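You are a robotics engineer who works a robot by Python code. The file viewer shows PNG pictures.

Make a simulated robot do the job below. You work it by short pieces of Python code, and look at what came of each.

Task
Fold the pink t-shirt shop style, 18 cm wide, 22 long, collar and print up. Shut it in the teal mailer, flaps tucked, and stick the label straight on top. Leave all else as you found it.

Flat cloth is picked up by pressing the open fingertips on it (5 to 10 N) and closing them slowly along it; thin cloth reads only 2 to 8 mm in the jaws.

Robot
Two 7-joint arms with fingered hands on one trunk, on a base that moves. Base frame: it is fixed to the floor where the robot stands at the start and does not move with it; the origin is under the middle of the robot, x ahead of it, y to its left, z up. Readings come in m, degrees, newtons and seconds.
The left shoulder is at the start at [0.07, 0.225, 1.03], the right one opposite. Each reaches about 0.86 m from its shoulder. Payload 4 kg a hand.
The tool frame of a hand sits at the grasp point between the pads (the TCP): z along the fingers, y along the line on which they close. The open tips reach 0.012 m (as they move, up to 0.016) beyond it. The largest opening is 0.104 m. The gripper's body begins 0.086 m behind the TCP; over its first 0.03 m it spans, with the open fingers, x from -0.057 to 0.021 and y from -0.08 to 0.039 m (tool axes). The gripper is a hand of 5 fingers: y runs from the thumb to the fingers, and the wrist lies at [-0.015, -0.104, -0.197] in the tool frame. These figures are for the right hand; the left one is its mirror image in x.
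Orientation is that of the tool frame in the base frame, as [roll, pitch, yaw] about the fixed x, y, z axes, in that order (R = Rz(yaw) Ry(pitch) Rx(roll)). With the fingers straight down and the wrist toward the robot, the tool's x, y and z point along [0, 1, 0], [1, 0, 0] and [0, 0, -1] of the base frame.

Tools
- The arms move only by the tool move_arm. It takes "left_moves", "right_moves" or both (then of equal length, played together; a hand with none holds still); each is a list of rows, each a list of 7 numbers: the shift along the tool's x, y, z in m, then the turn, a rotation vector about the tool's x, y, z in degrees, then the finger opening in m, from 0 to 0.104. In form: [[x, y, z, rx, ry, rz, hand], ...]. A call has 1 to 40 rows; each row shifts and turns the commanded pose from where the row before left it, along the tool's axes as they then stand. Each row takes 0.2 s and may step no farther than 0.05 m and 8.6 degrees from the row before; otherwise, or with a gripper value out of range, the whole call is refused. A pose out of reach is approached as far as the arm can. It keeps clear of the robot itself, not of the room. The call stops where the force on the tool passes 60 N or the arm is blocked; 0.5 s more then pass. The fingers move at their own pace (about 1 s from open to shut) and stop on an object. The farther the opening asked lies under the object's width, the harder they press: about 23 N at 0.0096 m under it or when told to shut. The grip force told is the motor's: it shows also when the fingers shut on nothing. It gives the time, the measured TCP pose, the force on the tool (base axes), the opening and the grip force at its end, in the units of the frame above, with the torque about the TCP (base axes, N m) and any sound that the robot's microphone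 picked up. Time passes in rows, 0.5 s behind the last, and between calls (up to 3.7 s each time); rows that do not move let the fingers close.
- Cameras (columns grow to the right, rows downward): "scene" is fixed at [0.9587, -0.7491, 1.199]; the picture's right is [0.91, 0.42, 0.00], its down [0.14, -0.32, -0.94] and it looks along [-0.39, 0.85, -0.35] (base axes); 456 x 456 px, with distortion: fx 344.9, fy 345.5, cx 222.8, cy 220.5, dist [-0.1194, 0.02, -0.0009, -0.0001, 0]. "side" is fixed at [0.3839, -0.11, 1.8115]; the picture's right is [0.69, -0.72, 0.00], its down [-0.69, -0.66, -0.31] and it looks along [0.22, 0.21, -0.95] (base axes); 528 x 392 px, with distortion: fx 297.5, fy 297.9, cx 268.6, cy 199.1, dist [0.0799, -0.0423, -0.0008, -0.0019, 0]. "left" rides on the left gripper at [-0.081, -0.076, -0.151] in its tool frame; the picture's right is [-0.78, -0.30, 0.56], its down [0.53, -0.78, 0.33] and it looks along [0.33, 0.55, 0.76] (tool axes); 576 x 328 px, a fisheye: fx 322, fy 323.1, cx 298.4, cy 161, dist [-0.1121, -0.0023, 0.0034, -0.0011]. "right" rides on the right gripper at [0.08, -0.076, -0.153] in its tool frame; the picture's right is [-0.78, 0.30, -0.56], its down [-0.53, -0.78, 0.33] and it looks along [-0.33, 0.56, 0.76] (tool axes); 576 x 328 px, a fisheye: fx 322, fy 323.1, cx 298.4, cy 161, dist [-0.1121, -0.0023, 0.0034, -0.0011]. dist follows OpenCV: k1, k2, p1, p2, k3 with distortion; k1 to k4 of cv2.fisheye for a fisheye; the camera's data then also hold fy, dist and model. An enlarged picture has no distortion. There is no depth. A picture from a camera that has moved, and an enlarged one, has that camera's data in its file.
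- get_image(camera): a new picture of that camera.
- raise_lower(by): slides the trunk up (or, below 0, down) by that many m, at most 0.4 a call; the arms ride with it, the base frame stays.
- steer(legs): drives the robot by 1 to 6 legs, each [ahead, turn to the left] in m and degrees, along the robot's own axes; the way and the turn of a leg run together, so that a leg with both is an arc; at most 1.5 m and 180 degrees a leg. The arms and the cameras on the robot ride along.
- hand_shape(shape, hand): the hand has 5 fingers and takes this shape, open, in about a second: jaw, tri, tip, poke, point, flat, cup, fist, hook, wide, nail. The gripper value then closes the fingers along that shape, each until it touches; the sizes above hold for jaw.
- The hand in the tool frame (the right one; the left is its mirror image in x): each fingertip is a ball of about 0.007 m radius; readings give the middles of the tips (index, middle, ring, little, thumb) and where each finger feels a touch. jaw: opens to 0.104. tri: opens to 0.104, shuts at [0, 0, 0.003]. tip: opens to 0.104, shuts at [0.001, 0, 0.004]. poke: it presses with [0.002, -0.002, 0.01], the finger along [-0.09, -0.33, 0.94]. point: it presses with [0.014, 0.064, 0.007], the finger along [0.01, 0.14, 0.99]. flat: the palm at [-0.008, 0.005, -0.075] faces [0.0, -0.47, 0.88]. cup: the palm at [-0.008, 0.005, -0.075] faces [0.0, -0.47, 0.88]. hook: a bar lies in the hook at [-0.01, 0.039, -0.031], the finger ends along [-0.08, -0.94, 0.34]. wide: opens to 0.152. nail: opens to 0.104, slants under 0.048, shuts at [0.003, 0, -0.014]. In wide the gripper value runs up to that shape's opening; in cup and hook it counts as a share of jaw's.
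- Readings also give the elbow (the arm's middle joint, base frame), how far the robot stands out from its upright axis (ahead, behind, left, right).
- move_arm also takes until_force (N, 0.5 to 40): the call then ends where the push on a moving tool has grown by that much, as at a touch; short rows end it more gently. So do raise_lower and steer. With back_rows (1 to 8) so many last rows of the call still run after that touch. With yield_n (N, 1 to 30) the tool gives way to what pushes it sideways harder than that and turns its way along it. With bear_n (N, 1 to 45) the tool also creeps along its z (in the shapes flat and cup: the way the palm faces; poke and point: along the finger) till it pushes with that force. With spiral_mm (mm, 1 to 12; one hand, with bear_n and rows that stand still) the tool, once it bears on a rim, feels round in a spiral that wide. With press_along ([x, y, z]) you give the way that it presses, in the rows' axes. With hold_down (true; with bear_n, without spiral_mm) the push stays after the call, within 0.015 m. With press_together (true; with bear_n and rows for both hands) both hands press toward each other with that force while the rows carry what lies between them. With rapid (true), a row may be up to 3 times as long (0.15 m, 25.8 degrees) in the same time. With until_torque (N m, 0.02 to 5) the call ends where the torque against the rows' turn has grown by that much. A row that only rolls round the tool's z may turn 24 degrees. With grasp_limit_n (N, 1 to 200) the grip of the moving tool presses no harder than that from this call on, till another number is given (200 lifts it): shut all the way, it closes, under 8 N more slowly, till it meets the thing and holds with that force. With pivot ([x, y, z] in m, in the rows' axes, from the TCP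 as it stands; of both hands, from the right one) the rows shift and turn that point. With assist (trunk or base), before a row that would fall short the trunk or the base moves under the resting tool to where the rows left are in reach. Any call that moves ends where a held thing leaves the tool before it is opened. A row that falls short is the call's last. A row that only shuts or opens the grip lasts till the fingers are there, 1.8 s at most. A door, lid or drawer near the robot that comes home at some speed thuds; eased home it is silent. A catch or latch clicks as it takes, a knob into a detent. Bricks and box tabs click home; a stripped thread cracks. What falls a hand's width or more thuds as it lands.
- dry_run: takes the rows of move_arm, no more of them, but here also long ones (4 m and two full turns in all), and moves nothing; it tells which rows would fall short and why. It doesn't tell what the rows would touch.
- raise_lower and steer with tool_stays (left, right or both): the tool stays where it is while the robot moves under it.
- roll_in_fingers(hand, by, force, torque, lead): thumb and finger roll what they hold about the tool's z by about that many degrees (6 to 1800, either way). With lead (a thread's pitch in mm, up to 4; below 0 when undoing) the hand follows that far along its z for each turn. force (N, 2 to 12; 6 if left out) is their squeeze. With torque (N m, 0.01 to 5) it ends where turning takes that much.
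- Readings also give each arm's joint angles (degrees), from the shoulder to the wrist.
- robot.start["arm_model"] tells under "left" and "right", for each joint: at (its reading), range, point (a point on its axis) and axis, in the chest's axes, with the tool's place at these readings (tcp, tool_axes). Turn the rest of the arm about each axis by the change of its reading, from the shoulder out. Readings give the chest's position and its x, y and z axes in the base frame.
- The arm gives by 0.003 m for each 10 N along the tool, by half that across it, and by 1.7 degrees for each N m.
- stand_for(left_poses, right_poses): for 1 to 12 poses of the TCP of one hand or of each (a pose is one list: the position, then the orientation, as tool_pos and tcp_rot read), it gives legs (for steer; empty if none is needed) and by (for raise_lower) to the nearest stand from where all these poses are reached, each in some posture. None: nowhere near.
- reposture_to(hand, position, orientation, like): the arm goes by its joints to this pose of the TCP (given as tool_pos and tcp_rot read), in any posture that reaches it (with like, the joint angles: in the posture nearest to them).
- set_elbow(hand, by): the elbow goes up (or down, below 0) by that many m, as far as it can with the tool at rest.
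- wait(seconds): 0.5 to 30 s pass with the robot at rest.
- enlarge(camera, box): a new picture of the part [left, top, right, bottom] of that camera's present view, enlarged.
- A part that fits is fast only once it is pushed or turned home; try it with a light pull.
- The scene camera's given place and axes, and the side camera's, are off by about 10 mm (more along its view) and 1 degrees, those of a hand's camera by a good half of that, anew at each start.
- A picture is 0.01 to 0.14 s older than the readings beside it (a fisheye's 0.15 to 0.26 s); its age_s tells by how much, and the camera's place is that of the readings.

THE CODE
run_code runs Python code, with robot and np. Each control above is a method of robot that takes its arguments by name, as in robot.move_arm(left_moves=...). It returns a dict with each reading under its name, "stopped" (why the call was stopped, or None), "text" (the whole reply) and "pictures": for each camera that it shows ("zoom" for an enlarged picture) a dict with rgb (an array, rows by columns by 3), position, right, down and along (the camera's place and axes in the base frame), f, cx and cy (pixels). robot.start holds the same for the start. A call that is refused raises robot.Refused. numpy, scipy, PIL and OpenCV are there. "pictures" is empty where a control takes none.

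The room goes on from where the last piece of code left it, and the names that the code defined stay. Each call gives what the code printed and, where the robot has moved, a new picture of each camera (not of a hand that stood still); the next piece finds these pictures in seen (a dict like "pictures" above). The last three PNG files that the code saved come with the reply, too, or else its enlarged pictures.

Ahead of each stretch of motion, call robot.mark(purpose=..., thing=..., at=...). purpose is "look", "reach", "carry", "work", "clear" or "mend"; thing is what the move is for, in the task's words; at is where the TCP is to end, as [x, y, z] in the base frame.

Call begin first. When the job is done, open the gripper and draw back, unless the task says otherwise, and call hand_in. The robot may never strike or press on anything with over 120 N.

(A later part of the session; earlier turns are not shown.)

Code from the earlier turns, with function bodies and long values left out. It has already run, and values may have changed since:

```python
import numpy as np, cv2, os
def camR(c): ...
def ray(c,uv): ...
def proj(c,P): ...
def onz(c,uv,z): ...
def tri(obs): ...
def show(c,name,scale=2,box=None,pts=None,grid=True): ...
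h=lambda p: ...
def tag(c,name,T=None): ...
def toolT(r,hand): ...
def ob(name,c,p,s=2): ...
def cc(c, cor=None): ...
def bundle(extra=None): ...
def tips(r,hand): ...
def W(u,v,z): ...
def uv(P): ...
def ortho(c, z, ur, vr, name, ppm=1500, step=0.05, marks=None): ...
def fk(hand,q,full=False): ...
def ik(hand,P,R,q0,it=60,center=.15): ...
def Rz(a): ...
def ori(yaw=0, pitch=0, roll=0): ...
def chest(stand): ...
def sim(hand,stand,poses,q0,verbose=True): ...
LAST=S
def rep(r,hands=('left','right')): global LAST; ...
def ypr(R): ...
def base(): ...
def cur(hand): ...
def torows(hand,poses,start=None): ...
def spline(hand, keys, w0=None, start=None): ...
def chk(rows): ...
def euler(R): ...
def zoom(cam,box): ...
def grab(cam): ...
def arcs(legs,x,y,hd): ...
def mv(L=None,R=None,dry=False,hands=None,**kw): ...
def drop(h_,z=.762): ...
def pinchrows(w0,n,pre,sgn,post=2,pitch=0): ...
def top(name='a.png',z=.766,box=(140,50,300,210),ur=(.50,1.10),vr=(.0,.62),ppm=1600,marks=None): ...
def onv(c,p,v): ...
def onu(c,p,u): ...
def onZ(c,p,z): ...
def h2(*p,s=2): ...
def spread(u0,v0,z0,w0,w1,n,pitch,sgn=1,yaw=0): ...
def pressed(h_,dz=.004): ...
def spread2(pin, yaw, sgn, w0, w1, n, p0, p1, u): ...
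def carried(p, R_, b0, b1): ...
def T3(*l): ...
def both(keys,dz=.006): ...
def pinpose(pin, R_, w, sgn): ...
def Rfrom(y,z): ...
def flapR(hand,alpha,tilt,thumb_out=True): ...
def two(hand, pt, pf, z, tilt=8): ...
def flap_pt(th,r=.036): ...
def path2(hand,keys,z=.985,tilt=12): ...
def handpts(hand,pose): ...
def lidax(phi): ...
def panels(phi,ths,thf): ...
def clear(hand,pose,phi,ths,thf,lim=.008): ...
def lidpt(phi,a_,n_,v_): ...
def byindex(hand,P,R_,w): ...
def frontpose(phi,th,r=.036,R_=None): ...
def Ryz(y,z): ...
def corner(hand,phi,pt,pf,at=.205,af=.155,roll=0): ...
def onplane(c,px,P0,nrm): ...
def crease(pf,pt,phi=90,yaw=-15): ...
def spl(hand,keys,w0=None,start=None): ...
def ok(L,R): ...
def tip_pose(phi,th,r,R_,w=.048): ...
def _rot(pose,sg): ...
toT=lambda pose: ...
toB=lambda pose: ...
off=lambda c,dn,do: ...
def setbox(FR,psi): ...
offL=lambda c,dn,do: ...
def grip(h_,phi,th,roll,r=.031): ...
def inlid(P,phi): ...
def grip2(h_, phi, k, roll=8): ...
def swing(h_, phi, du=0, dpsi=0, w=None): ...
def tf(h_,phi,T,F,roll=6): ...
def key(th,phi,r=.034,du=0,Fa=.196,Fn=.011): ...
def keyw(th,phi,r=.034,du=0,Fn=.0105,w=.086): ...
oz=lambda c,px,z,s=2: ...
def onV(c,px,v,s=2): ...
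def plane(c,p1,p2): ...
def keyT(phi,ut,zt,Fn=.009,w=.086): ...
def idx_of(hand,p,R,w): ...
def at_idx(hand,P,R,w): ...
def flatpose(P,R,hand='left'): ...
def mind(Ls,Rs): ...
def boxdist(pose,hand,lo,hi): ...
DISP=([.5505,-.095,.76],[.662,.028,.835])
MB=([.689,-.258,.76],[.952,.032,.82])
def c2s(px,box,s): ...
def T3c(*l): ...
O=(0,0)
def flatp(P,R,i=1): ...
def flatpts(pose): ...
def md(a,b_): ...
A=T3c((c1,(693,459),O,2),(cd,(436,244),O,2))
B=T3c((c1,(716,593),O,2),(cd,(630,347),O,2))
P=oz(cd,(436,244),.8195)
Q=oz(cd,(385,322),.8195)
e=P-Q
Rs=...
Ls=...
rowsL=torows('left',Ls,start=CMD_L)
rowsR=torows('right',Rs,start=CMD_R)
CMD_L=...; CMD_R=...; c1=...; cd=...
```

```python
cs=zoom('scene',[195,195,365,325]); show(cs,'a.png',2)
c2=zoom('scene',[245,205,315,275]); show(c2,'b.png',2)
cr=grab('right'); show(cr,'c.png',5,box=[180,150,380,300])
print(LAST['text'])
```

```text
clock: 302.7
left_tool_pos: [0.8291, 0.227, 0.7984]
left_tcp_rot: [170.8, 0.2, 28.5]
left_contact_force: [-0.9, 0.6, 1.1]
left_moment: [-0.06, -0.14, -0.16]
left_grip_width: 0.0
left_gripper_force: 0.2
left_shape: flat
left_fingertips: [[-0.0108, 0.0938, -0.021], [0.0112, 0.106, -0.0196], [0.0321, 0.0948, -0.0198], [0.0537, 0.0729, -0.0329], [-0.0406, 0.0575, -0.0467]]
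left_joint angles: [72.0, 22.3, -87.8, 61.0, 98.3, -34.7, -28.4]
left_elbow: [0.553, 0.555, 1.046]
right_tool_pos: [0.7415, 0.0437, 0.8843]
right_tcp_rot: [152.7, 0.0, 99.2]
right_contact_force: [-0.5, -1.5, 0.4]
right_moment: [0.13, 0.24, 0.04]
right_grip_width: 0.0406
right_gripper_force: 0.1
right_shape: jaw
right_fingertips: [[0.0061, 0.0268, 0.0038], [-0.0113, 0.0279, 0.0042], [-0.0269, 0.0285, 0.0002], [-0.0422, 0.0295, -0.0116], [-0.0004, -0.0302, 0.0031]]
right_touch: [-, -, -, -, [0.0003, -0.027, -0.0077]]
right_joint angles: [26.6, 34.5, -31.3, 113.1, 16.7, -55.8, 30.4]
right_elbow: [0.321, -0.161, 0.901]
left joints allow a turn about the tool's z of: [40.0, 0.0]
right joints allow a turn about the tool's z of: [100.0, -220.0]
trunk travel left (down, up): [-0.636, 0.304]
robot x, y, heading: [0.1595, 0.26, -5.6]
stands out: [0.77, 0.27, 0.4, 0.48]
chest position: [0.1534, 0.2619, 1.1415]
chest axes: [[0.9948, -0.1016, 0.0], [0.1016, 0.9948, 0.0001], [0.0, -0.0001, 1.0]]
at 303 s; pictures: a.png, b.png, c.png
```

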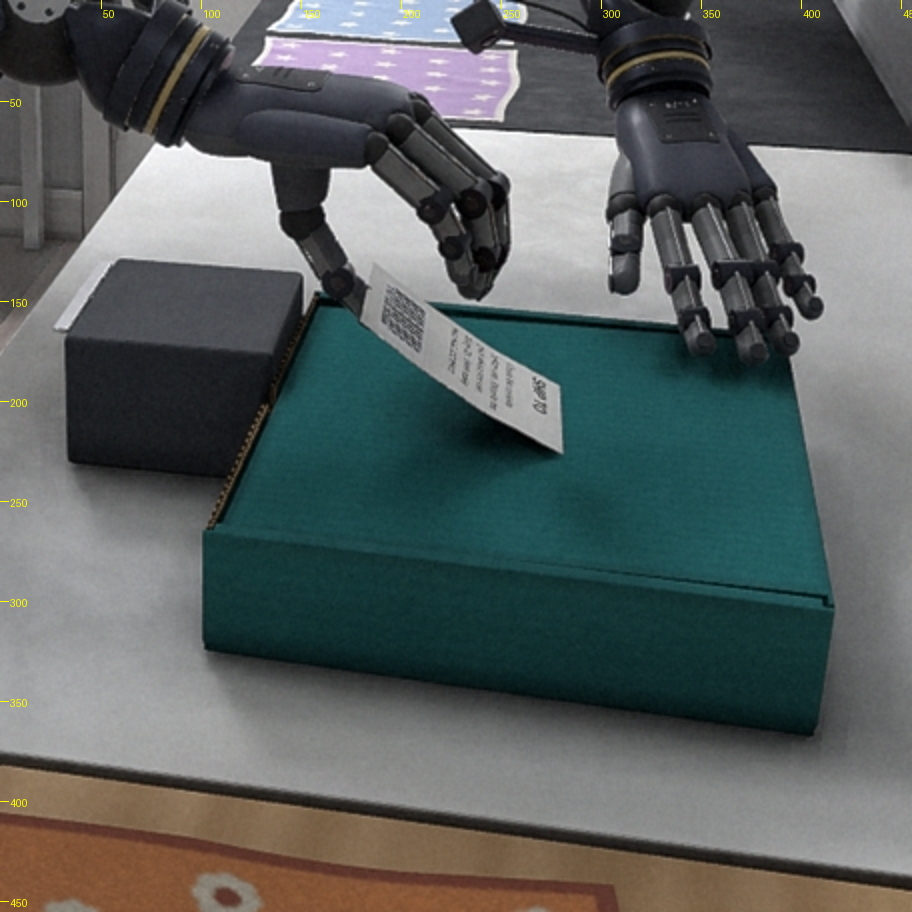

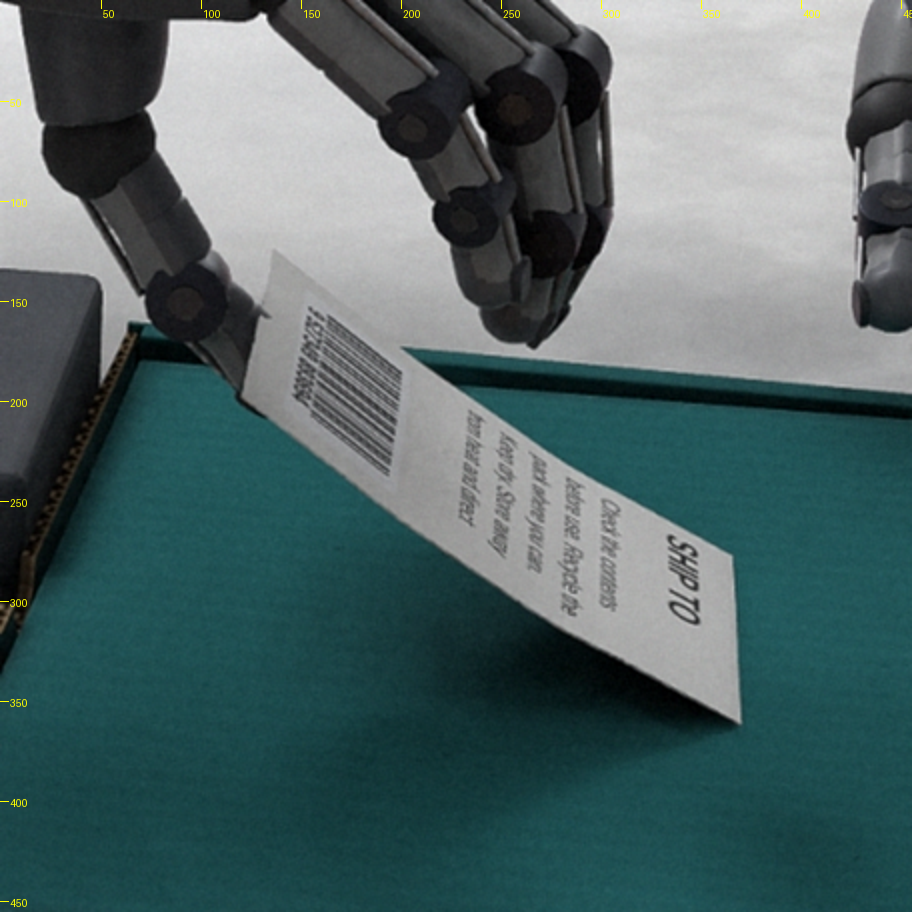

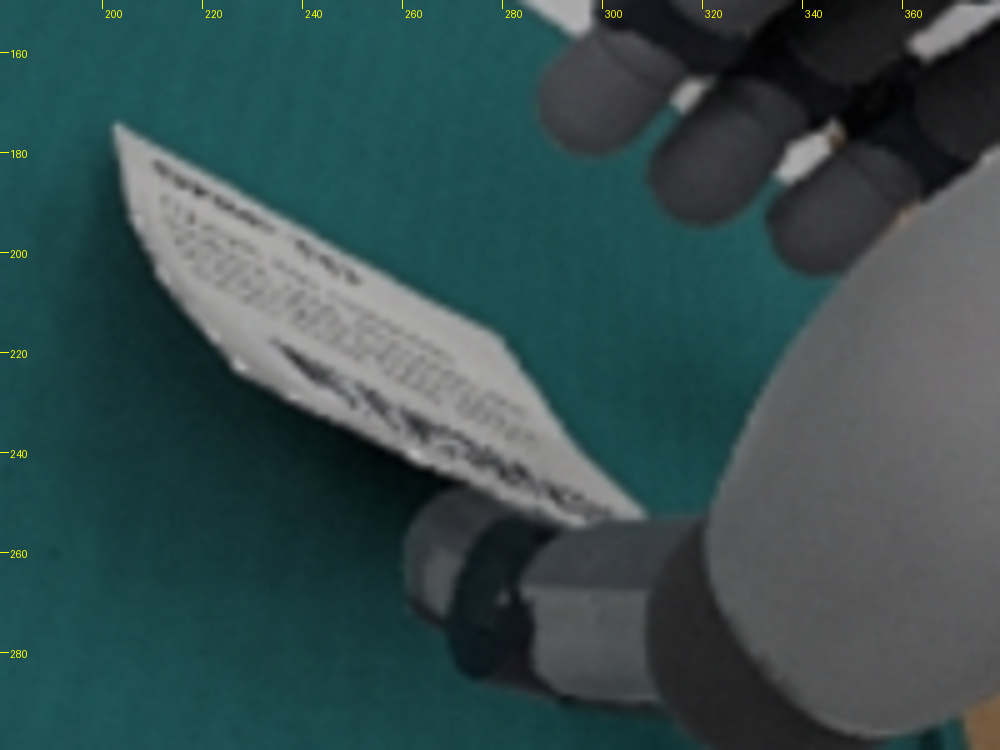

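```python
for nm,px,z in (('FR top',(205,531),.82),('FR bot',(205,648),.76),('BR top',(833,606),.82),('BR bot',(814,735),.76),('FL top',(316,293),.82),('disp FR top',(66,337),.835),('disp BL top',(302,273),.835),('disp FR bot',(69,461),.76),('bar R',(55,327),.8355)):
    print(nm,oz(cs,px,z).round(4))
rb=(180,150)
print('BL',T3c((c2,(733,556),O,2),(cr,(116,123),rb,5),(cd,(320,398),O,2)))
print('BR',T3c((c2,(741,724),O,2),(cr,(500,335),rb,5)))
print('FL',T3c((c2,(273,250),O,2),(cr,(234,370),rb,5),(cd,(203,560),O,2)))
print('FR',onV(c2,(243,398),-.146))
print('on lid',oz(c2,(733,556),.820),oz(c2,(741,724),.820),oz(cd,(320,398),.82))
P=oz(cd,(400,96),.82);Q=oz(cd,(957,413),.82);e=Q-P; print('back edge %.1f'%np.degrees(np.arctan2(e[0],-e[1])),P,Q)
P=oz(cd,(967,421),.82);Q=oz(cd,(745,785),.82);e=P-Q; print('right edge %.1f'%np.degrees(np.arctan2(e[1],e[0])),P,Q)
print([uv(np.array(t)).round(4) for t in tips(LAST,'left')]); print([uv(np.array(t)).round(4) for t in tips(LAST,'right')])
c5=zoom('side',[245,160,315,225]); show(c5,'a.png',2)
```

```text
FR top [ 0.6553 -0.2506  0.82  ]
FR bot [ 0.6552 -0.2483  0.76  ]
BR top [ 0.9103 -0.2564  0.82  ]
BR bot [ 0.91   -0.2574  0.76  ]
FL top [0.6643 0.0315 0.82  ]
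disp FR top [ 0.5507 -0.0934  0.835 ]
disp BL top [0.6571 0.0229 0.835 ]
disp FR bot [ 0.549  -0.0875  0.76  ]
bar R [ 0.5418 -0.0829  0.8355]
BL (array([ 0.802 , -0.0667,  0.8197]), array([0.0003, 0.0008, 0.0006]))
BR (array([ 0.805 , -0.1431,  0.8197]), array([0.0007, 0.0007]))
FL (array([ 0.7059, -0.0696,  0.88  ]), array([0.0003, 0.0007, 0.0006]))
FR [ 0.7083 -0.146   0.8789]
on lid [ 0.802  -0.0683  0.82  ] [ 0.8044 -0.1448  0.82  ] [ 0.8012 -0.0669  0.82  ]
back edge -1.7 [ 0.9174 -0.0333  0.82  ] [ 0.911  -0.2551  0.82  ]
right edge -1.5 [ 0.9101 -0.2593  0.82  ] [ 0.754  -0.2551  0.82  ]
[array([ 0.8735, -0.0344,  0.8342]), array([ 0.8981, -0.0397,  0.8347]), array([ 0.9149, -0.0231,  0.833 ]), array([0.9287, 0.0059, 0.8423]), array([ 0.8335, -0.0047,  0.8538])]
[array([ 0.7608, -0.1026,  0.8932]), array([ 0.7612, -0.12  ,  0.8934]), array([ 0.7592, -0.1356,  0.8972]), array([ 0.754 , -0.1506,  0.9081]), array([ 0.7095, -0.1069,  0.8677])]
at 303 s; pictures: a.png
```

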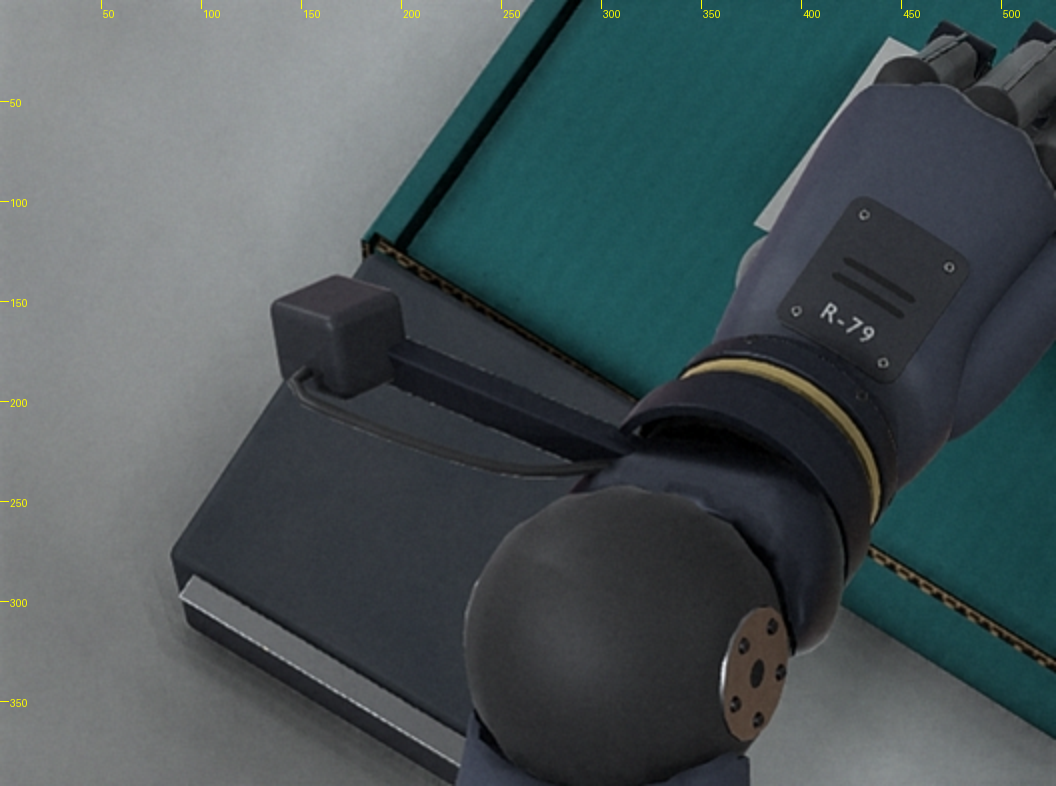

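```python
T0=np.array([.7095,-.1069,.8677])
def bythumb(T,R,w): return (np.array(T)-uv(R@np.array([0,-(w/2+.0075+.0025*min(1,w/.02)),.003])),R,w)
print(bythumb(T0,ori(-2.5,27.3,0),.04)[0])
Rs=spl('right',[(4,*bythumb(T0,ori(-2.5,50,0),.02)),(6,*bythumb(T0+[.001,0,.001],ori(-2.5,53,0),0))],w0=.04,start=CMD_R)
Rs+= [Rs[-1]]*3
p1=Rs[-1][0]; print(p1)
Rs+=spl('right',[(3,(.729,-.1075,.895),ori(-2.5,58,0),0),(5,(.735,-.108,.912),ori(-3.5,60,0),0),(9,(.768,-.1085,.905),ori(-5.6,60,0),0)],w0=0,start=Rs[-1][:2])
for q in Rs[::2]: print(q[0].round(3),boxdist(q,'right',*DISP))
rowsR=torows('right',Rs,start=CMD_R)
if ok(None,rowsR):
    robot.mark(purpose='mend',thing='label',at=list(W(*Rs[-1][0])))
    r=mv(None,rowsR,grasp_limit_n=5); CMD_R=Rs[-1][:2]
```

```text
[ 0.7348 -0.108   0.8841]
[ 0.7126 -0.107   0.8765]
[ 0.731 -0.108  0.885] (0.047, 'thumb')
[ 0.724 -0.108  0.885] (0.0401, 'thumb')
[ 0.716 -0.107  0.882] (0.0354, 'thumb')
[ 0.713 -0.107  0.876] (0.031, 'thumb')
[ 0.713 -0.107  0.876] (0.031, 'thumb')
[ 0.725 -0.107  0.888] (0.041, 'thumb')
[ 0.732 -0.108  0.905] (0.0449, 'wrist')
[ 0.74  -0.108  0.912] (0.0444, 'wrist')
[ 0.757 -0.108  0.909] (0.0366, 'wrist')
[(18, np.float64(0.012), np.float64(8.0))]
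every row is in reach
right fingertips at the last pose, as now bent (base frame): [[0.79, 0.058, 0.926], [0.792, 0.041, 0.926], [0.791, 0.025, 0.929], [0.783, 0.009, 0.937], [0.762, 0.049, 0.878]]
[(18, np.float64(0.012), np.float64(8.0))]
t=306.9 stopped: None
r uvz [ 0.7684 -0.1084  0.9041] ypr [-5.7 60.   0.4] F [-0.7 -0.8  1.1] w 0.0096 gf 5.2 q [ 10  16 -16 105 -17 -14  34]
  | right_touch: [-, -, -, -, [0.0006, -0.0017, -0.0013]]
  | right joints allow a turn about the tool's z of: [20.0, -300.0]
at 307 s; pictures: scene, right, side
```

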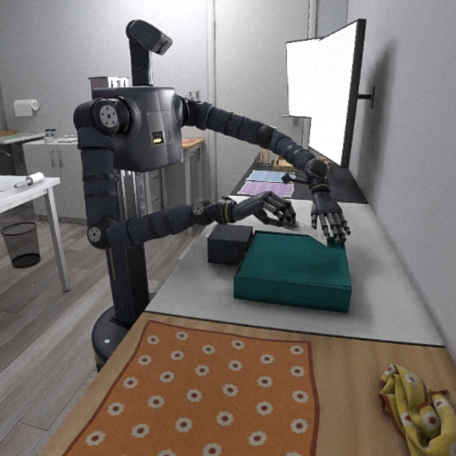

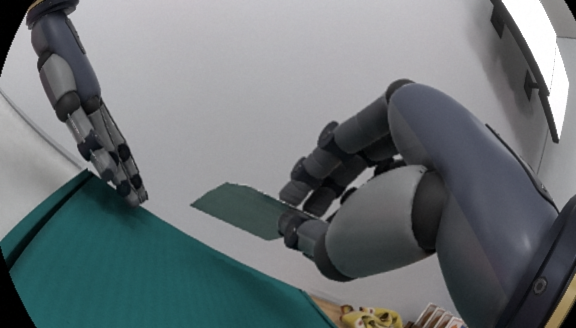

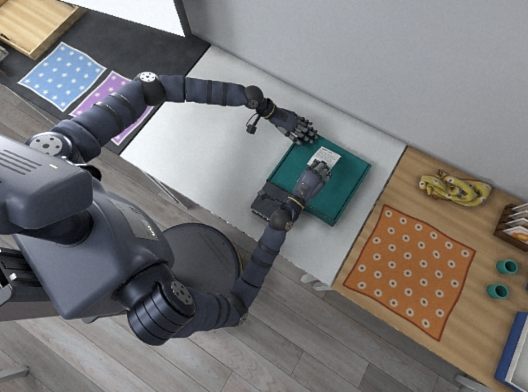

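```python
c1=zoom('scene',[265,190,345,270]); show(c1,'a.png',2)
cz=zoom('side',[300,135,360,185]); show(cz,'b.png',2)
cr=grab('right'); show(cr,'c.png',5,box=[170,140,370,290])
print([uv(np.array(t)).round(4) for t in tips(LAST,'right')], LAST['right_fingertips'])
```

```text
[array([ 0.7757, -0.1032,  0.9106]), array([ 0.7751, -0.1194,  0.9118]), array([ 0.7681, -0.1356,  0.9098]), array([ 0.7578, -0.1508,  0.9168]), array([ 0.7657, -0.1078,  0.8966])] [[0.0059, 0.009, 0.0026], [-0.0103, 0.0105, 0.0028], [-0.0271, 0.0062, -0.0009], [-0.0432, 0.0079, -0.0121], [0.0003, -0.0079, 0.0014]]
at 307 s; pictures: a.png, b.png, c.png
```

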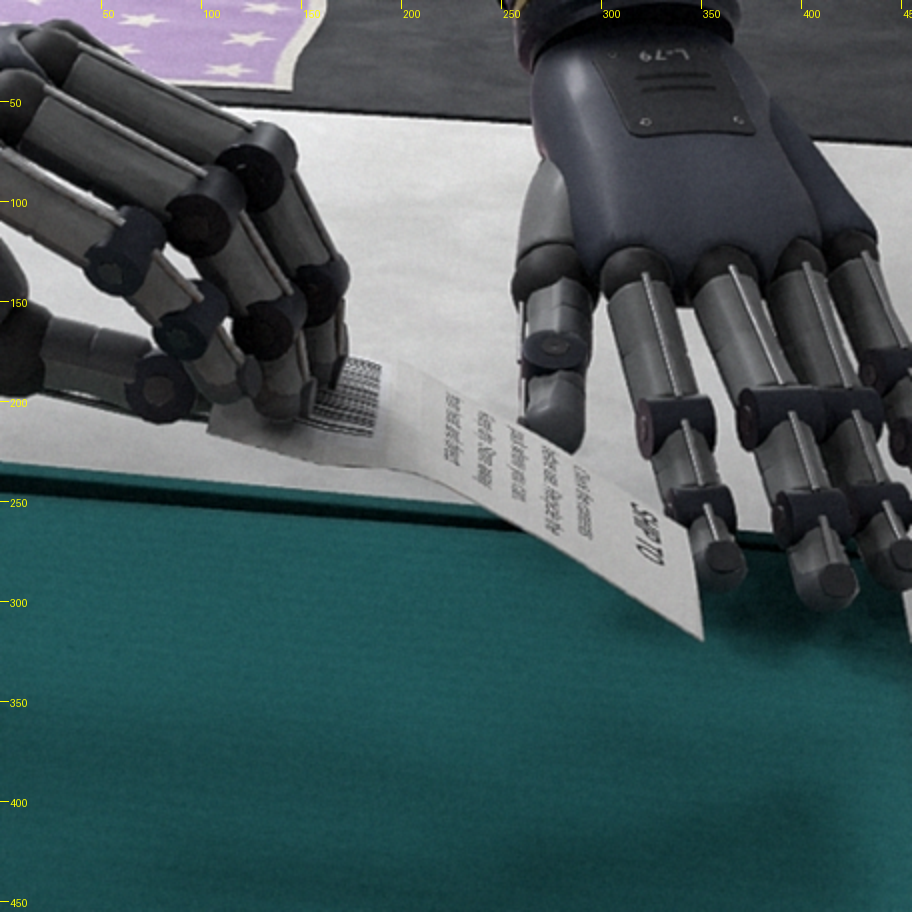

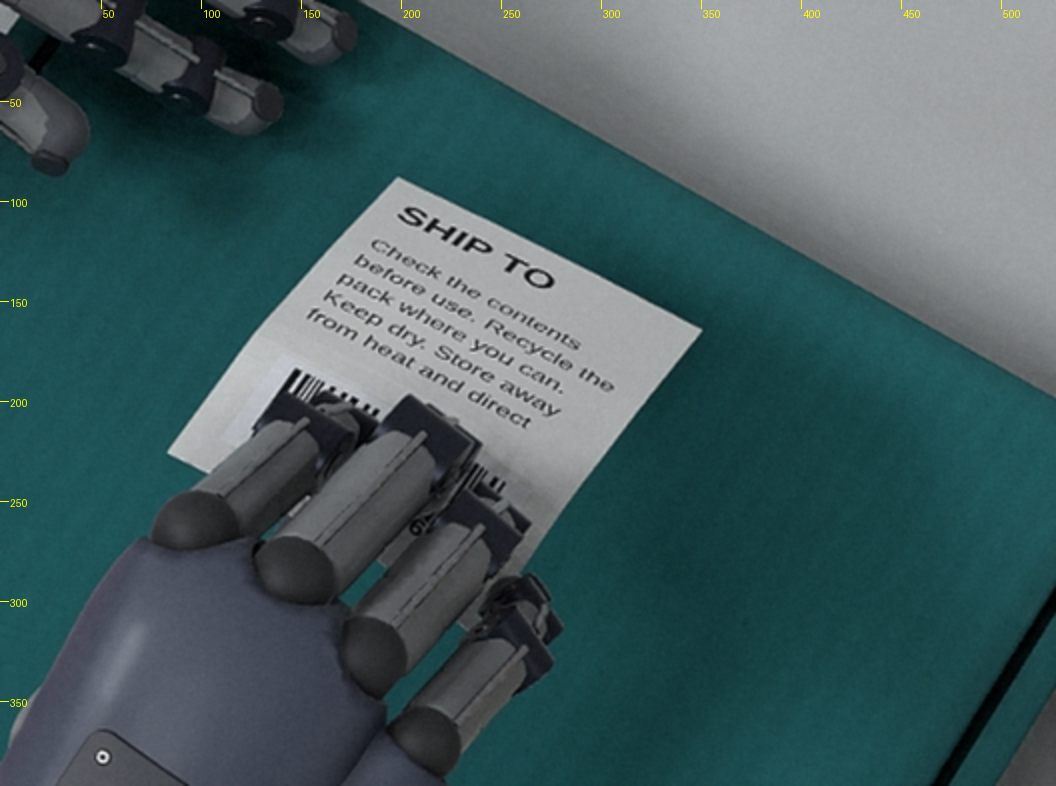

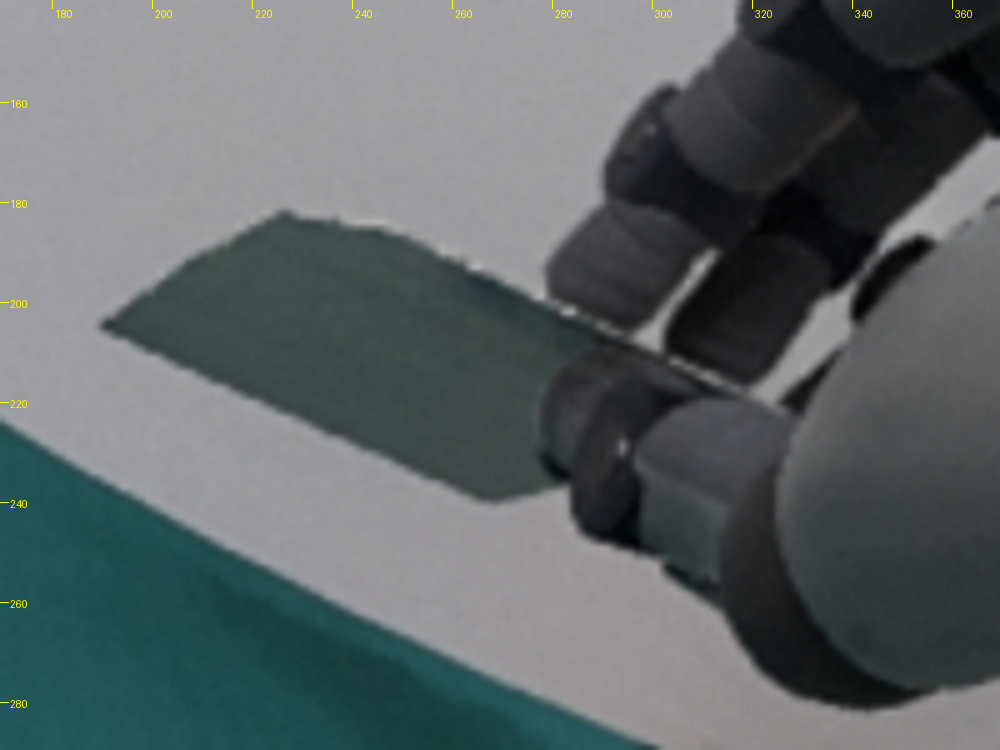

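```python
rb=(170,140)
A=T3c((c1,(690,528),O,2),(cz,(398,177),O,2)); B=T3c((c1,(704,640),O,2),(cz,(702,329),O,2)); print('BL',A,'BR',B)
e=B[0]-A[0]; print(e,'far edge yaw %.1f len %.4f'%(np.degrees(np.arctan2(e[0],-e[1])),np.linalg.norm(e)))
print('BL r',T3c((cr,(100,326),rb,5),(cz,(398,177),O,2)),'BR r',T3c((cr,(490,503),rb,5),(cz,(702,329),O,2),(c1,(704,640),O,2)))
FRp=T3c((c1,(207,433),O,2),(cz,(460,628),O,2)); print('FR',FRp)
FLp=T3c((cr,(385,232),rb,5),(cz,(167,453),O,2)); print('FL',FLp)
for p,q in ((FLp[0],A[0]),(FRp[0],B[0])):
    e=q-p; print(e,np.linalg.norm(e),np.degrees(np.arctan2(e[1],e[0])))
```

```text
BL (array([ 0.8609, -0.0748,  0.8601]), array([0.0004, 0.0004])) BR (array([ 0.8598, -0.1504,  0.8661]), array([0.0001, 0.0001]))
[-0.0011 -0.0756  0.006 ] far edge yaw -0.8 len 0.0758
BL r (array([ 0.8608, -0.0752,  0.8591]), array([0.0005, 0.0005])) BR r (array([ 0.8598, -0.1506,  0.8658]), array([0.0006, 0.0004, 0.0003]))
FR (array([ 0.7543, -0.1411,  0.9007]), array([0.0003, 0.0003]))
FL (array([ 0.7561, -0.0697,  0.9027]), array([0., 0.]))
[ 0.1048 -0.0051 -0.0426] 0.11324226242882998 -2.7860508937774044
[ 0.1055 -0.0093 -0.0346] 0.11141768261815539 -5.03769610117333
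at 307 s; pictures: none, as the robot has not moved
```

```python
r=rep(robot.wait(seconds=0.5),('right',)); print(LAST['right_fingertips'])
c1=zoom('scene',[265,190,345,270]); show(c1,'a.png',2)
cz=zoom('side',[300,135,360,185]); show(cz,'b.png',2)
```

```text
t=307.4 stopped: None
r uvz [ 0.7685 -0.1081  0.9045] ypr [-5.8 60.   0.4] F [-1.1  0.5  0.4] w 0.007 gf 5.1 q [ 10  16 -16 105 -17 -14  34]
  | left_mean force: [-1.62, 1.64, -0.01]
  | right_mean force: [-0.96, -0.2, 0.45]
  | right_touch: [[0.0049, 0.0009, 0.004], -, -, -, [0.0012, 0.0004, 0.0001]]
[[0.0059, 0.0068, 0.0031], [-0.0114, 0.0088, 0.003], [-0.0272, 0.0048, -0.0005], [-0.0435, 0.0072, -0.0116], [0.0003, -0.0079, 0.0014]]
at 307 s; pictures: scene, side, a.png, b.png
```

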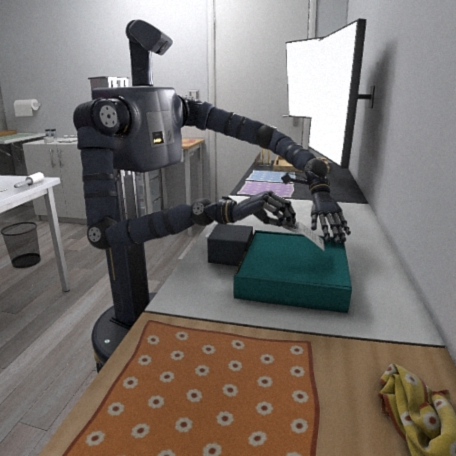

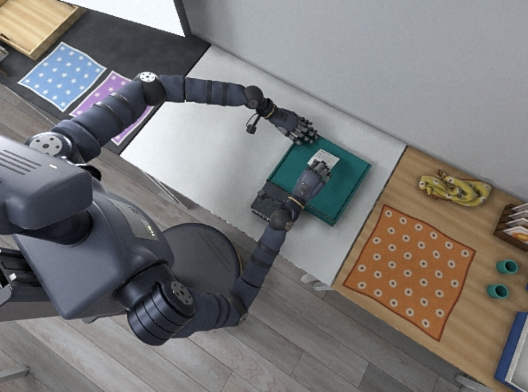

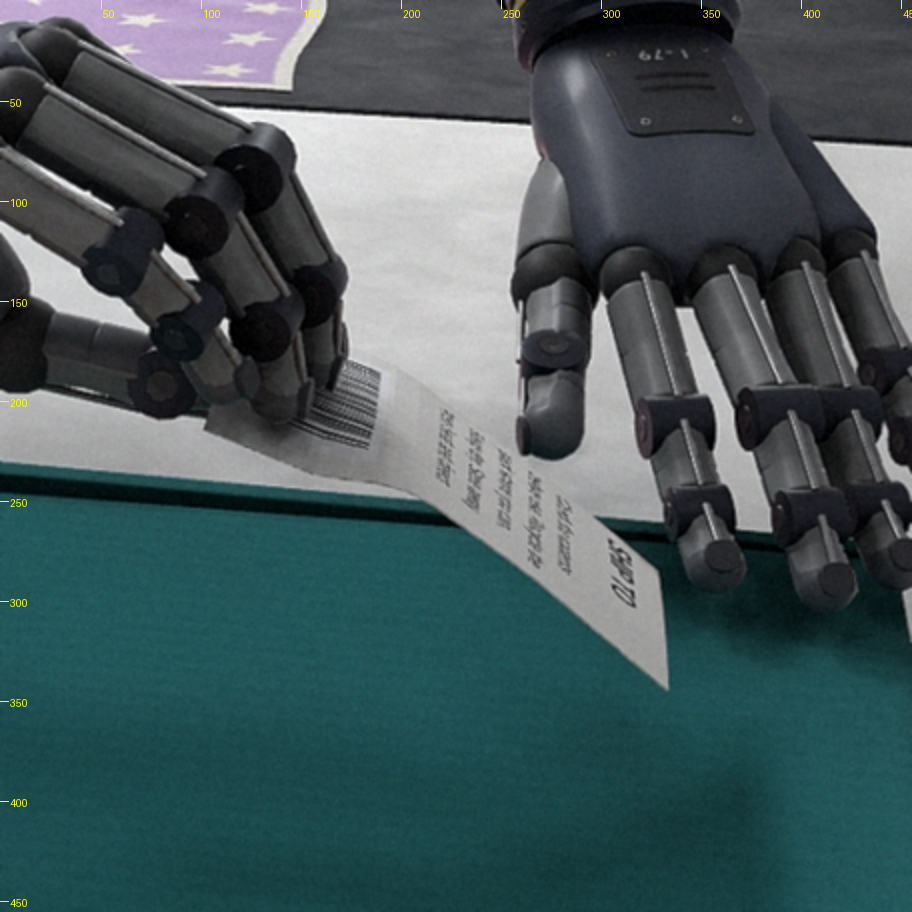

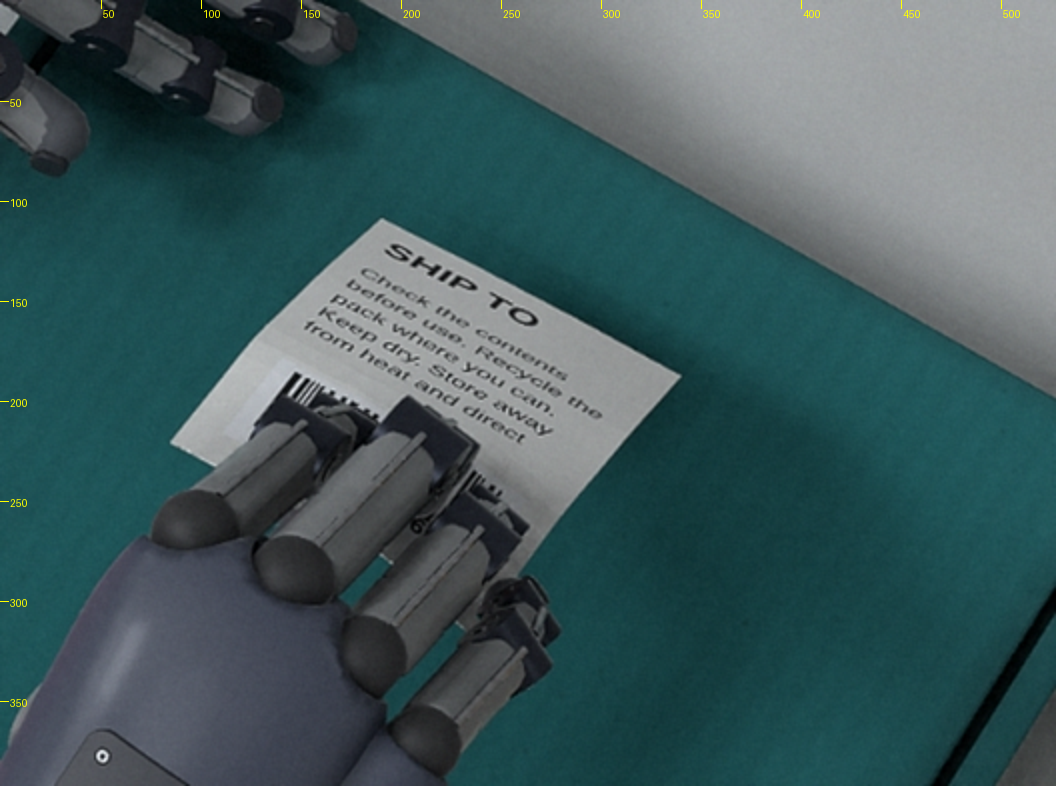

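```python
r=rep(robot.wait(seconds=1.5),('right',)); print(LAST['right_fingertips'])
c1=zoom('scene',[265,190,345,270]); show(c1,'a.png',2)
cz=zoom('side',[300,135,360,185]); show(cz,'b.png',2)
cr=grab('right'); show(cr,'c.png',5,box=[170,140,370,290])
```

```text
t=308.9 stopped: None
r uvz [ 0.7684 -0.1081  0.9045] ypr [-5.7 60.   0.4] F [-1.2  0.7  0.4] w 0.0042 gf 5.3 q [ 10  16 -16 105 -17 -14  34]
  | left_mean force: [-1.76, 1.69, -0.06]
  | right_mean force: [-1.23, 0.38, 0.24]
  | right_touch: [[0.0058, 0.0014, 0.0037], [-0.0127, 0.0008, 0.0043], -, -, [0.0003, 0.0002, 0.0008]]
[[0.0059, 0.0061, 0.0033], [-0.0111, 0.0083, 0.0036], [-0.0269, 0.0033, -0.0001], [-0.0431, 0.0038, -0.0119], [0.0008, -0.0057, 0.0006]]
at 309 s; pictures: scene, right, side, a.png, b.png, c.png
```

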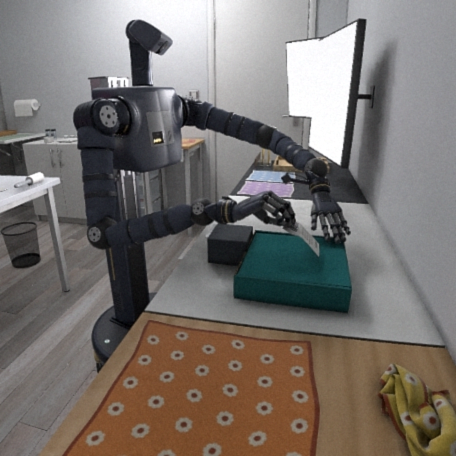

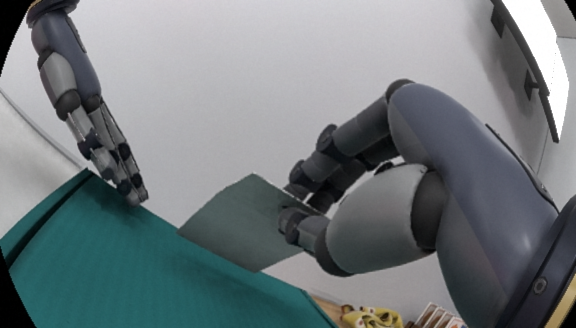

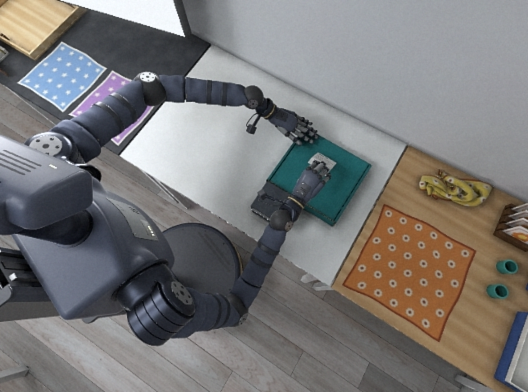

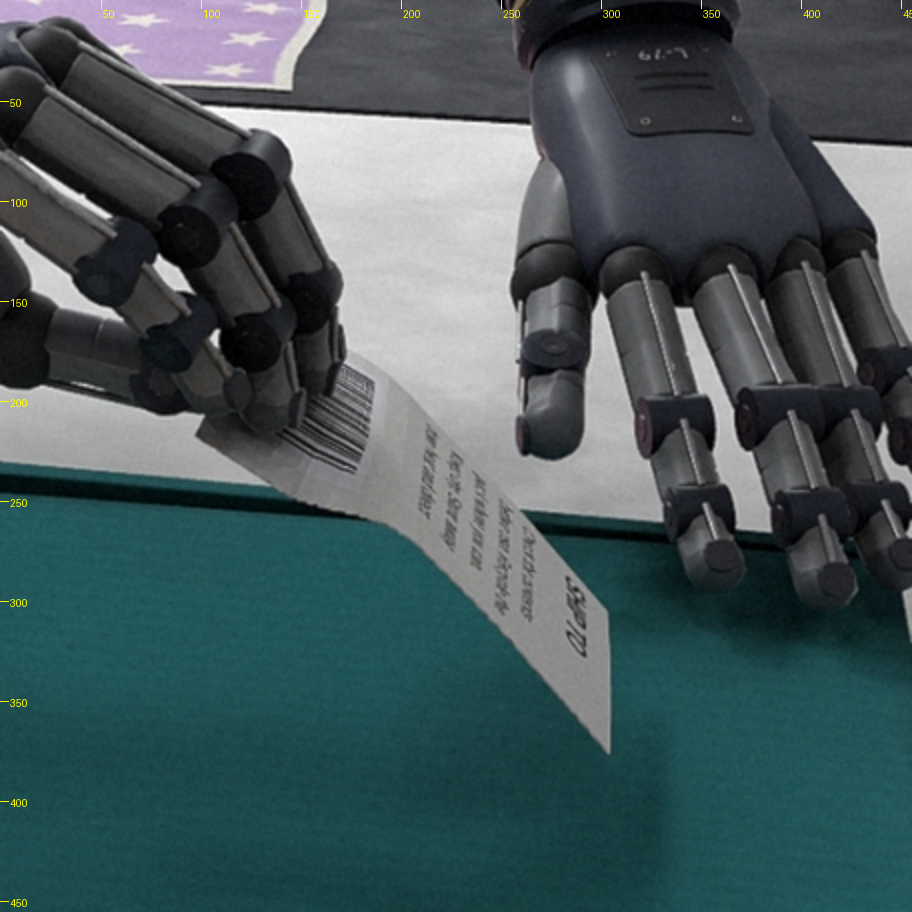

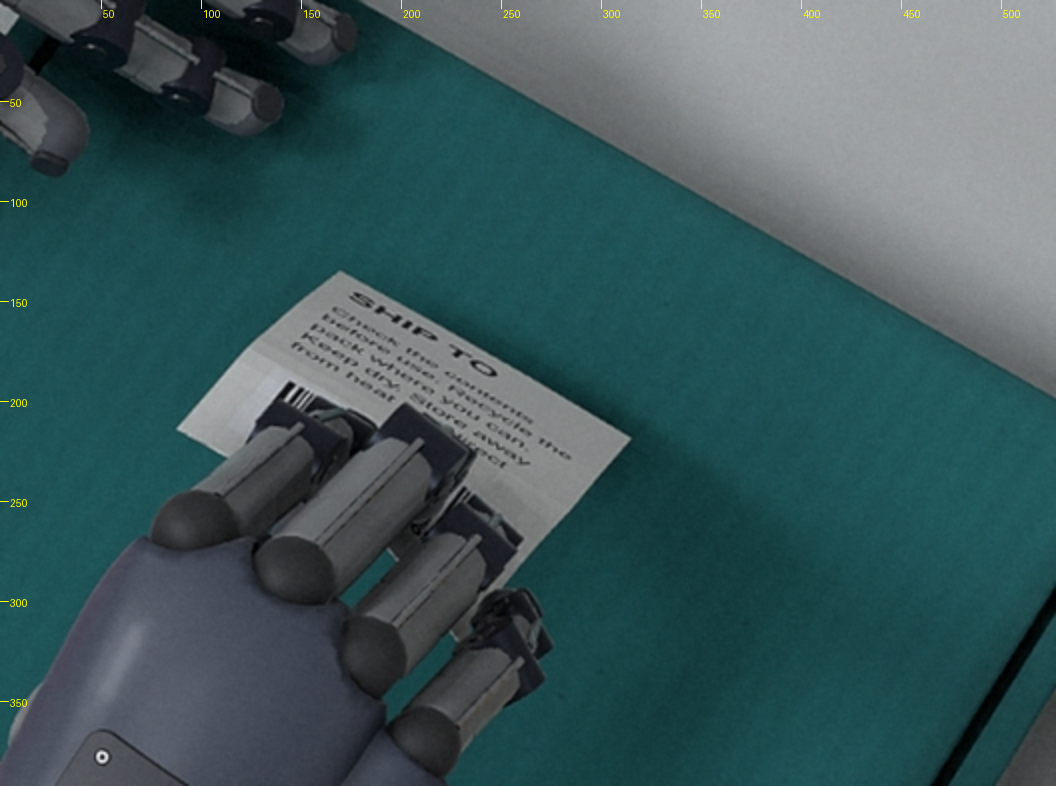

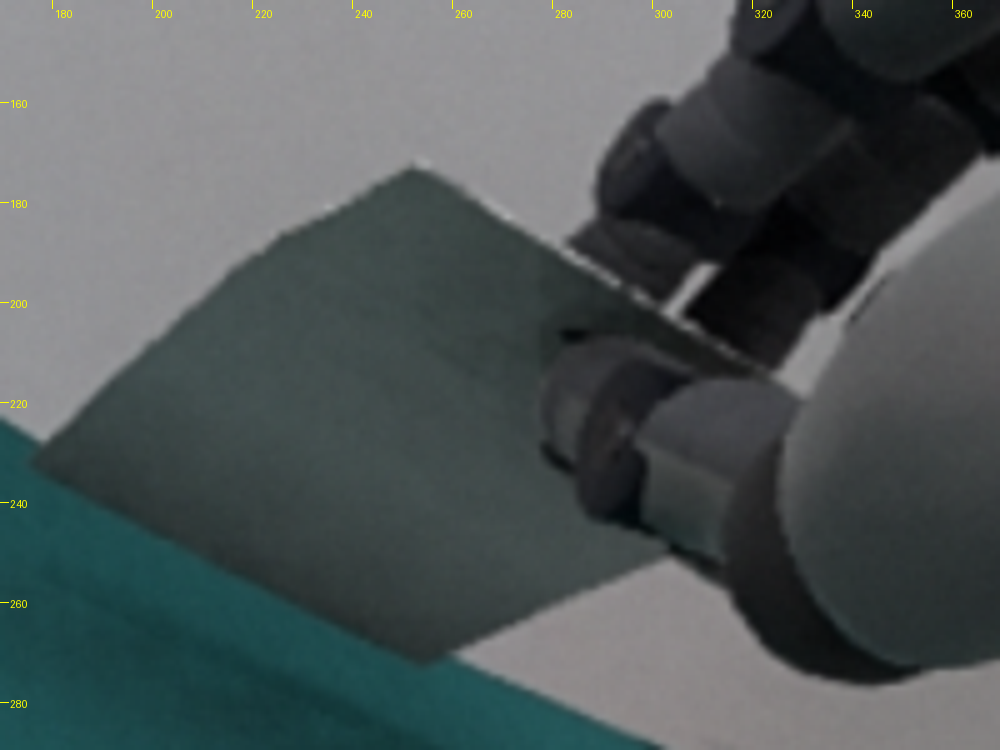

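```python
A=T3c((c1,(607,611),O,2),(cz,(340,271),O,2)); B=T3c((c1,(610,754),O,2),(cz,(631,438),O,2)); print('BL',A,'BR',B)
e=B[0]-A[0]; print(e,'far edge yaw %.1f len %.4f'%(np.degrees(np.arctan2(e[0],-e[1])),np.linalg.norm(e)))
FRp=T3c((c1,(196,434),O,2),(cz,(452,635),O,2)); FLp=T3c((cr,(414,165),rb,5),(cz,(177,429),O,2)); print('FL',FLp,'FR',FRp)
for p,q in ((FLp[0],A[0]),(FRp[0],B[0])):
    e=q-p; print(e,np.linalg.norm(e),np.degrees(np.arctan2(e[1],e[0])))
FT=np.array(LAST['left_fingertips']); print(FT)
```

```text
BL (array([ 0.8451, -0.0725,  0.837 ]), array([0., 0.])) BR (array([ 0.8433, -0.1484,  0.8368]), array([0.0001, 0.0001]))
[-0.0018 -0.0759 -0.0002] far edge yaw -1.4 len 0.0759
FL (array([ 0.7589, -0.0695,  0.9097]), array([0.0002, 0.0002])) FR (array([ 0.7521, -0.1404,  0.9001]), array([0.0005, 0.0005]))
[ 0.0862 -0.003  -0.0727] 0.11280394496647708 -1.9932481478683088
[ 0.0912 -0.008  -0.0633] 0.111302875075175 -5.013113755035809
[[-0.0108  0.0938 -0.021 ]
 [ 0.0112  0.106  -0.0196]
 [ 0.0321  0.0948 -0.0198]
 [ 0.0537  0.0729 -0.0329]
 [-0.0406  0.0575 -0.0467]]
at 309 s; pictures: none, as the robot has not moved
```

```python
Rs=spl('right',[(4,(.769,-.1105,.8875),ori(-6.3,60,0),0),(6,(.7585,-.1102,.876),ori(-6.3,57,0),0),(8,(.7505,-.1099,.8615),ori(-6.2,53,0),0),(11,(.7462,-.1097,.8445),ori(-6.1,48,0),0)],w0=0,start=CMD_R)
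Ls=spl('left',[(4,*flatp((.885,-.04,.85),ori(-76,9,0))),(11,*flatp((.84,-.062,.865),ori(-82,9,0)))],w0=.104,start=CMD_L)
for a,b_ in zip(Ls,Rs): print(md(a,b_),boxdist(b_,'right',*DISP),boxdist(b_,'right',*MB),flatpts(a)['thumb'][0][0].round(3),flatpts(a)['index'][0][0].round(3))
PL=flatp((.818,-.113,.826),ori(-83,9,0)); print(md(PL,Rs[-1]),{k:v[0][0].round(3) for k,v in flatpts(PL).items()})
rowsL=torows('left',Ls,start=CMD_L); rowsR=torows('right',Rs,start=CMD_R)
print(ok(rowsL,rowsR)); print(ok(torows('left',Ls+spl('left',[(4,*PL)],start=Ls[-1][:2],w0=.104),start=CMD_L),None))
```

```text
(0.11, 'thumb', 'index') (0.0271, 'wrist') (0.0621, 'thumb') [ 0.832 -0.004  0.858] [ 0.871 -0.034  0.838]
(0.107, 'thumb', 'index') (0.0229, 'wrist') (0.0579, 'thumb') [ 0.829 -0.003  0.862] [ 0.868 -0.033  0.843]
(0.104, 'thumb', 'index') (0.0183, 'wrist') (0.0532, 'thumb') [ 0.826 -0.002  0.866] [ 0.865 -0.033  0.846]
(0.101, 'thumb', 'index') (0.0134, 'wrist') (0.0483, 'thumb') [ 0.822 -0.002  0.869] [ 0.861 -0.033  0.849]
(0.1, 'thumb', 'index') (0.0126, 'wrist') (0.0434, 'thumb') [ 0.818 -0.002  0.872] [ 0.856 -0.034  0.852]
(0.098, 'index', 'index') (0.015, 'wrist') (0.0381, 'thumb') [ 0.813 -0.003  0.875] [ 0.851 -0.036  0.855]
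(0.094, 'index', 'index') (0.0163, 'wrist') (0.0317, 'thumb') [ 0.808 -0.005  0.877] [ 0.845 -0.038  0.857]
(0.089, 'index', 'index') (0.0175, 'wrist') (0.0254, 'thumb') [ 0.802 -0.007  0.879] [ 0.839 -0.041  0.86 ]
(0.083, 'index', 'index') (0.0184, 'wrist') (0.0199, 'thumb') [ 0.796 -0.01   0.881] [ 0.832 -0.044  0.862]
(0.076, 'index', 'index') (0.017, 'thumb') (0.015, 'thumb') [ 0.789 -0.014  0.883] [ 0.824 -0.048  0.863]
(0.067, 'index', 'index') (0.0142, 'thumb') (0.0103, 'thumb') [ 0.781 -0.018  0.884] [ 0.817 -0.053  0.864]
(0.023, 'thumb', 'index') {'index': array([ 0.795, -0.104,  0.825]), 'middle': array([ 0.818, -0.113,  0.826]), 'ring': array([ 0.837, -0.099,  0.824]), 'little': array([ 0.856, -0.073,  0.834]), 'thumb': array([ 0.76 , -0.068,  0.845]), 'palm': array([ 0.789, -0.009,  0.885]), 'cam': array([0.702, 0.075, 0.927]), 'wrist': array([0.793, 0.121, 0.968])}
[(11, np.float64(0.008), np.float64(0.9)), (11, np.float64(0.009), np.float64(2.0))]
every row is in reach
left fingertips at the last pose, as now bent (base frame): [[0.81, 0.113, 0.865], [0.835, 0.109, 0.865], [0.851, 0.126, 0.864], [0.864, 0.156, 0.873], [0.769, 0.141, 0.884]]
right fingertips at the last pose, as now bent (base frame): [[0.759, 0.051, 0.847], [0.763, 0.035, 0.848], [0.758, 0.018, 0.846], [0.752, 0.001, 0.856], [0.75, 0.044, 0.839]]
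True
[(15, np.float64(0.017), np.float64(0.9))]
every row is in reach
left fingertips at the last pose, as now bent (base frame): [[0.799, 0.059, 0.826], [0.824, 0.054, 0.825], [0.84, 0.072, 0.825], [0.853, 0.101, 0.834], [0.758, 0.088, 0.845]]
True
at 309 s; pictures: scene, side
```

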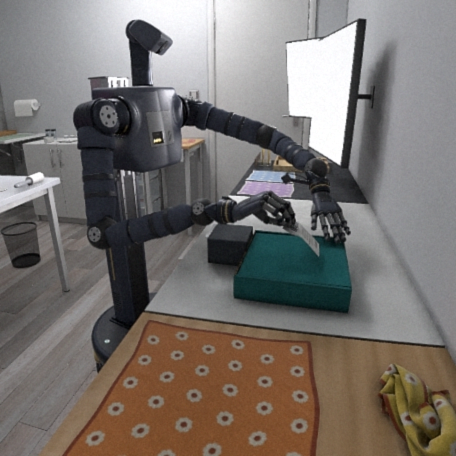

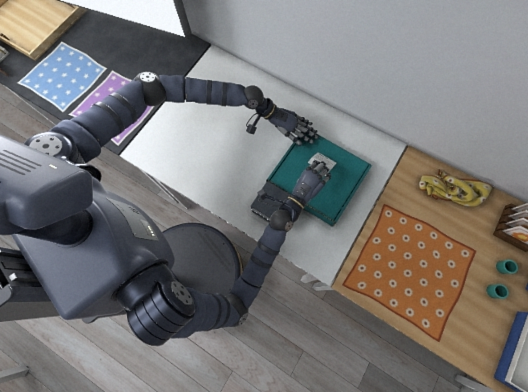

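```python
robot.mark(purpose='carry',thing='label',at=list(W(*Rs[-1][0])))
r=mv(rowsL,rowsR); CMD_L=Ls[-1][:2]; CMD_R=Rs[-1][:2]
c1=zoom('scene',[250,205,340,295]); show(c1,'a.png',2)
cd=zoom('side',[280,130,370,205]); show(cd,'b.png',2)
```

```text
[(11, np.float64(0.008), np.float64(0.9)), (11, np.float64(0.009), np.float64(2.0))]
t=311.5 stopped: None
l uvz [0.8143 0.0363 0.8289] ypr [-82.1   9.1   0.2] F [-0.1  2.6 -0.8] w 0.0 gf 0.2 q [ 75  24 -89  69 100 -38 -30]
r uvz [ 0.7468 -0.1091  0.8443] ypr [-6.1 48.   0.1] F [-0.8  0.1  0.7] w 0.0042 gf 4.6 q [  8  21 -21 106 -13 -24  35]
  | right_touch: [[0.006, 0.0008, 0.0037], [-0.0124, 0.0019, 0.0031], -, -, [0.0008, 0.001, 0.0012]]
  | left joints allow a turn about the tool's z of: [50.0, -10.0]
  | right joints allow a turn about the tool's z of: [30.0, -300.0]
at 311 s; pictures: scene, right, left, side, a.png, b.png
```

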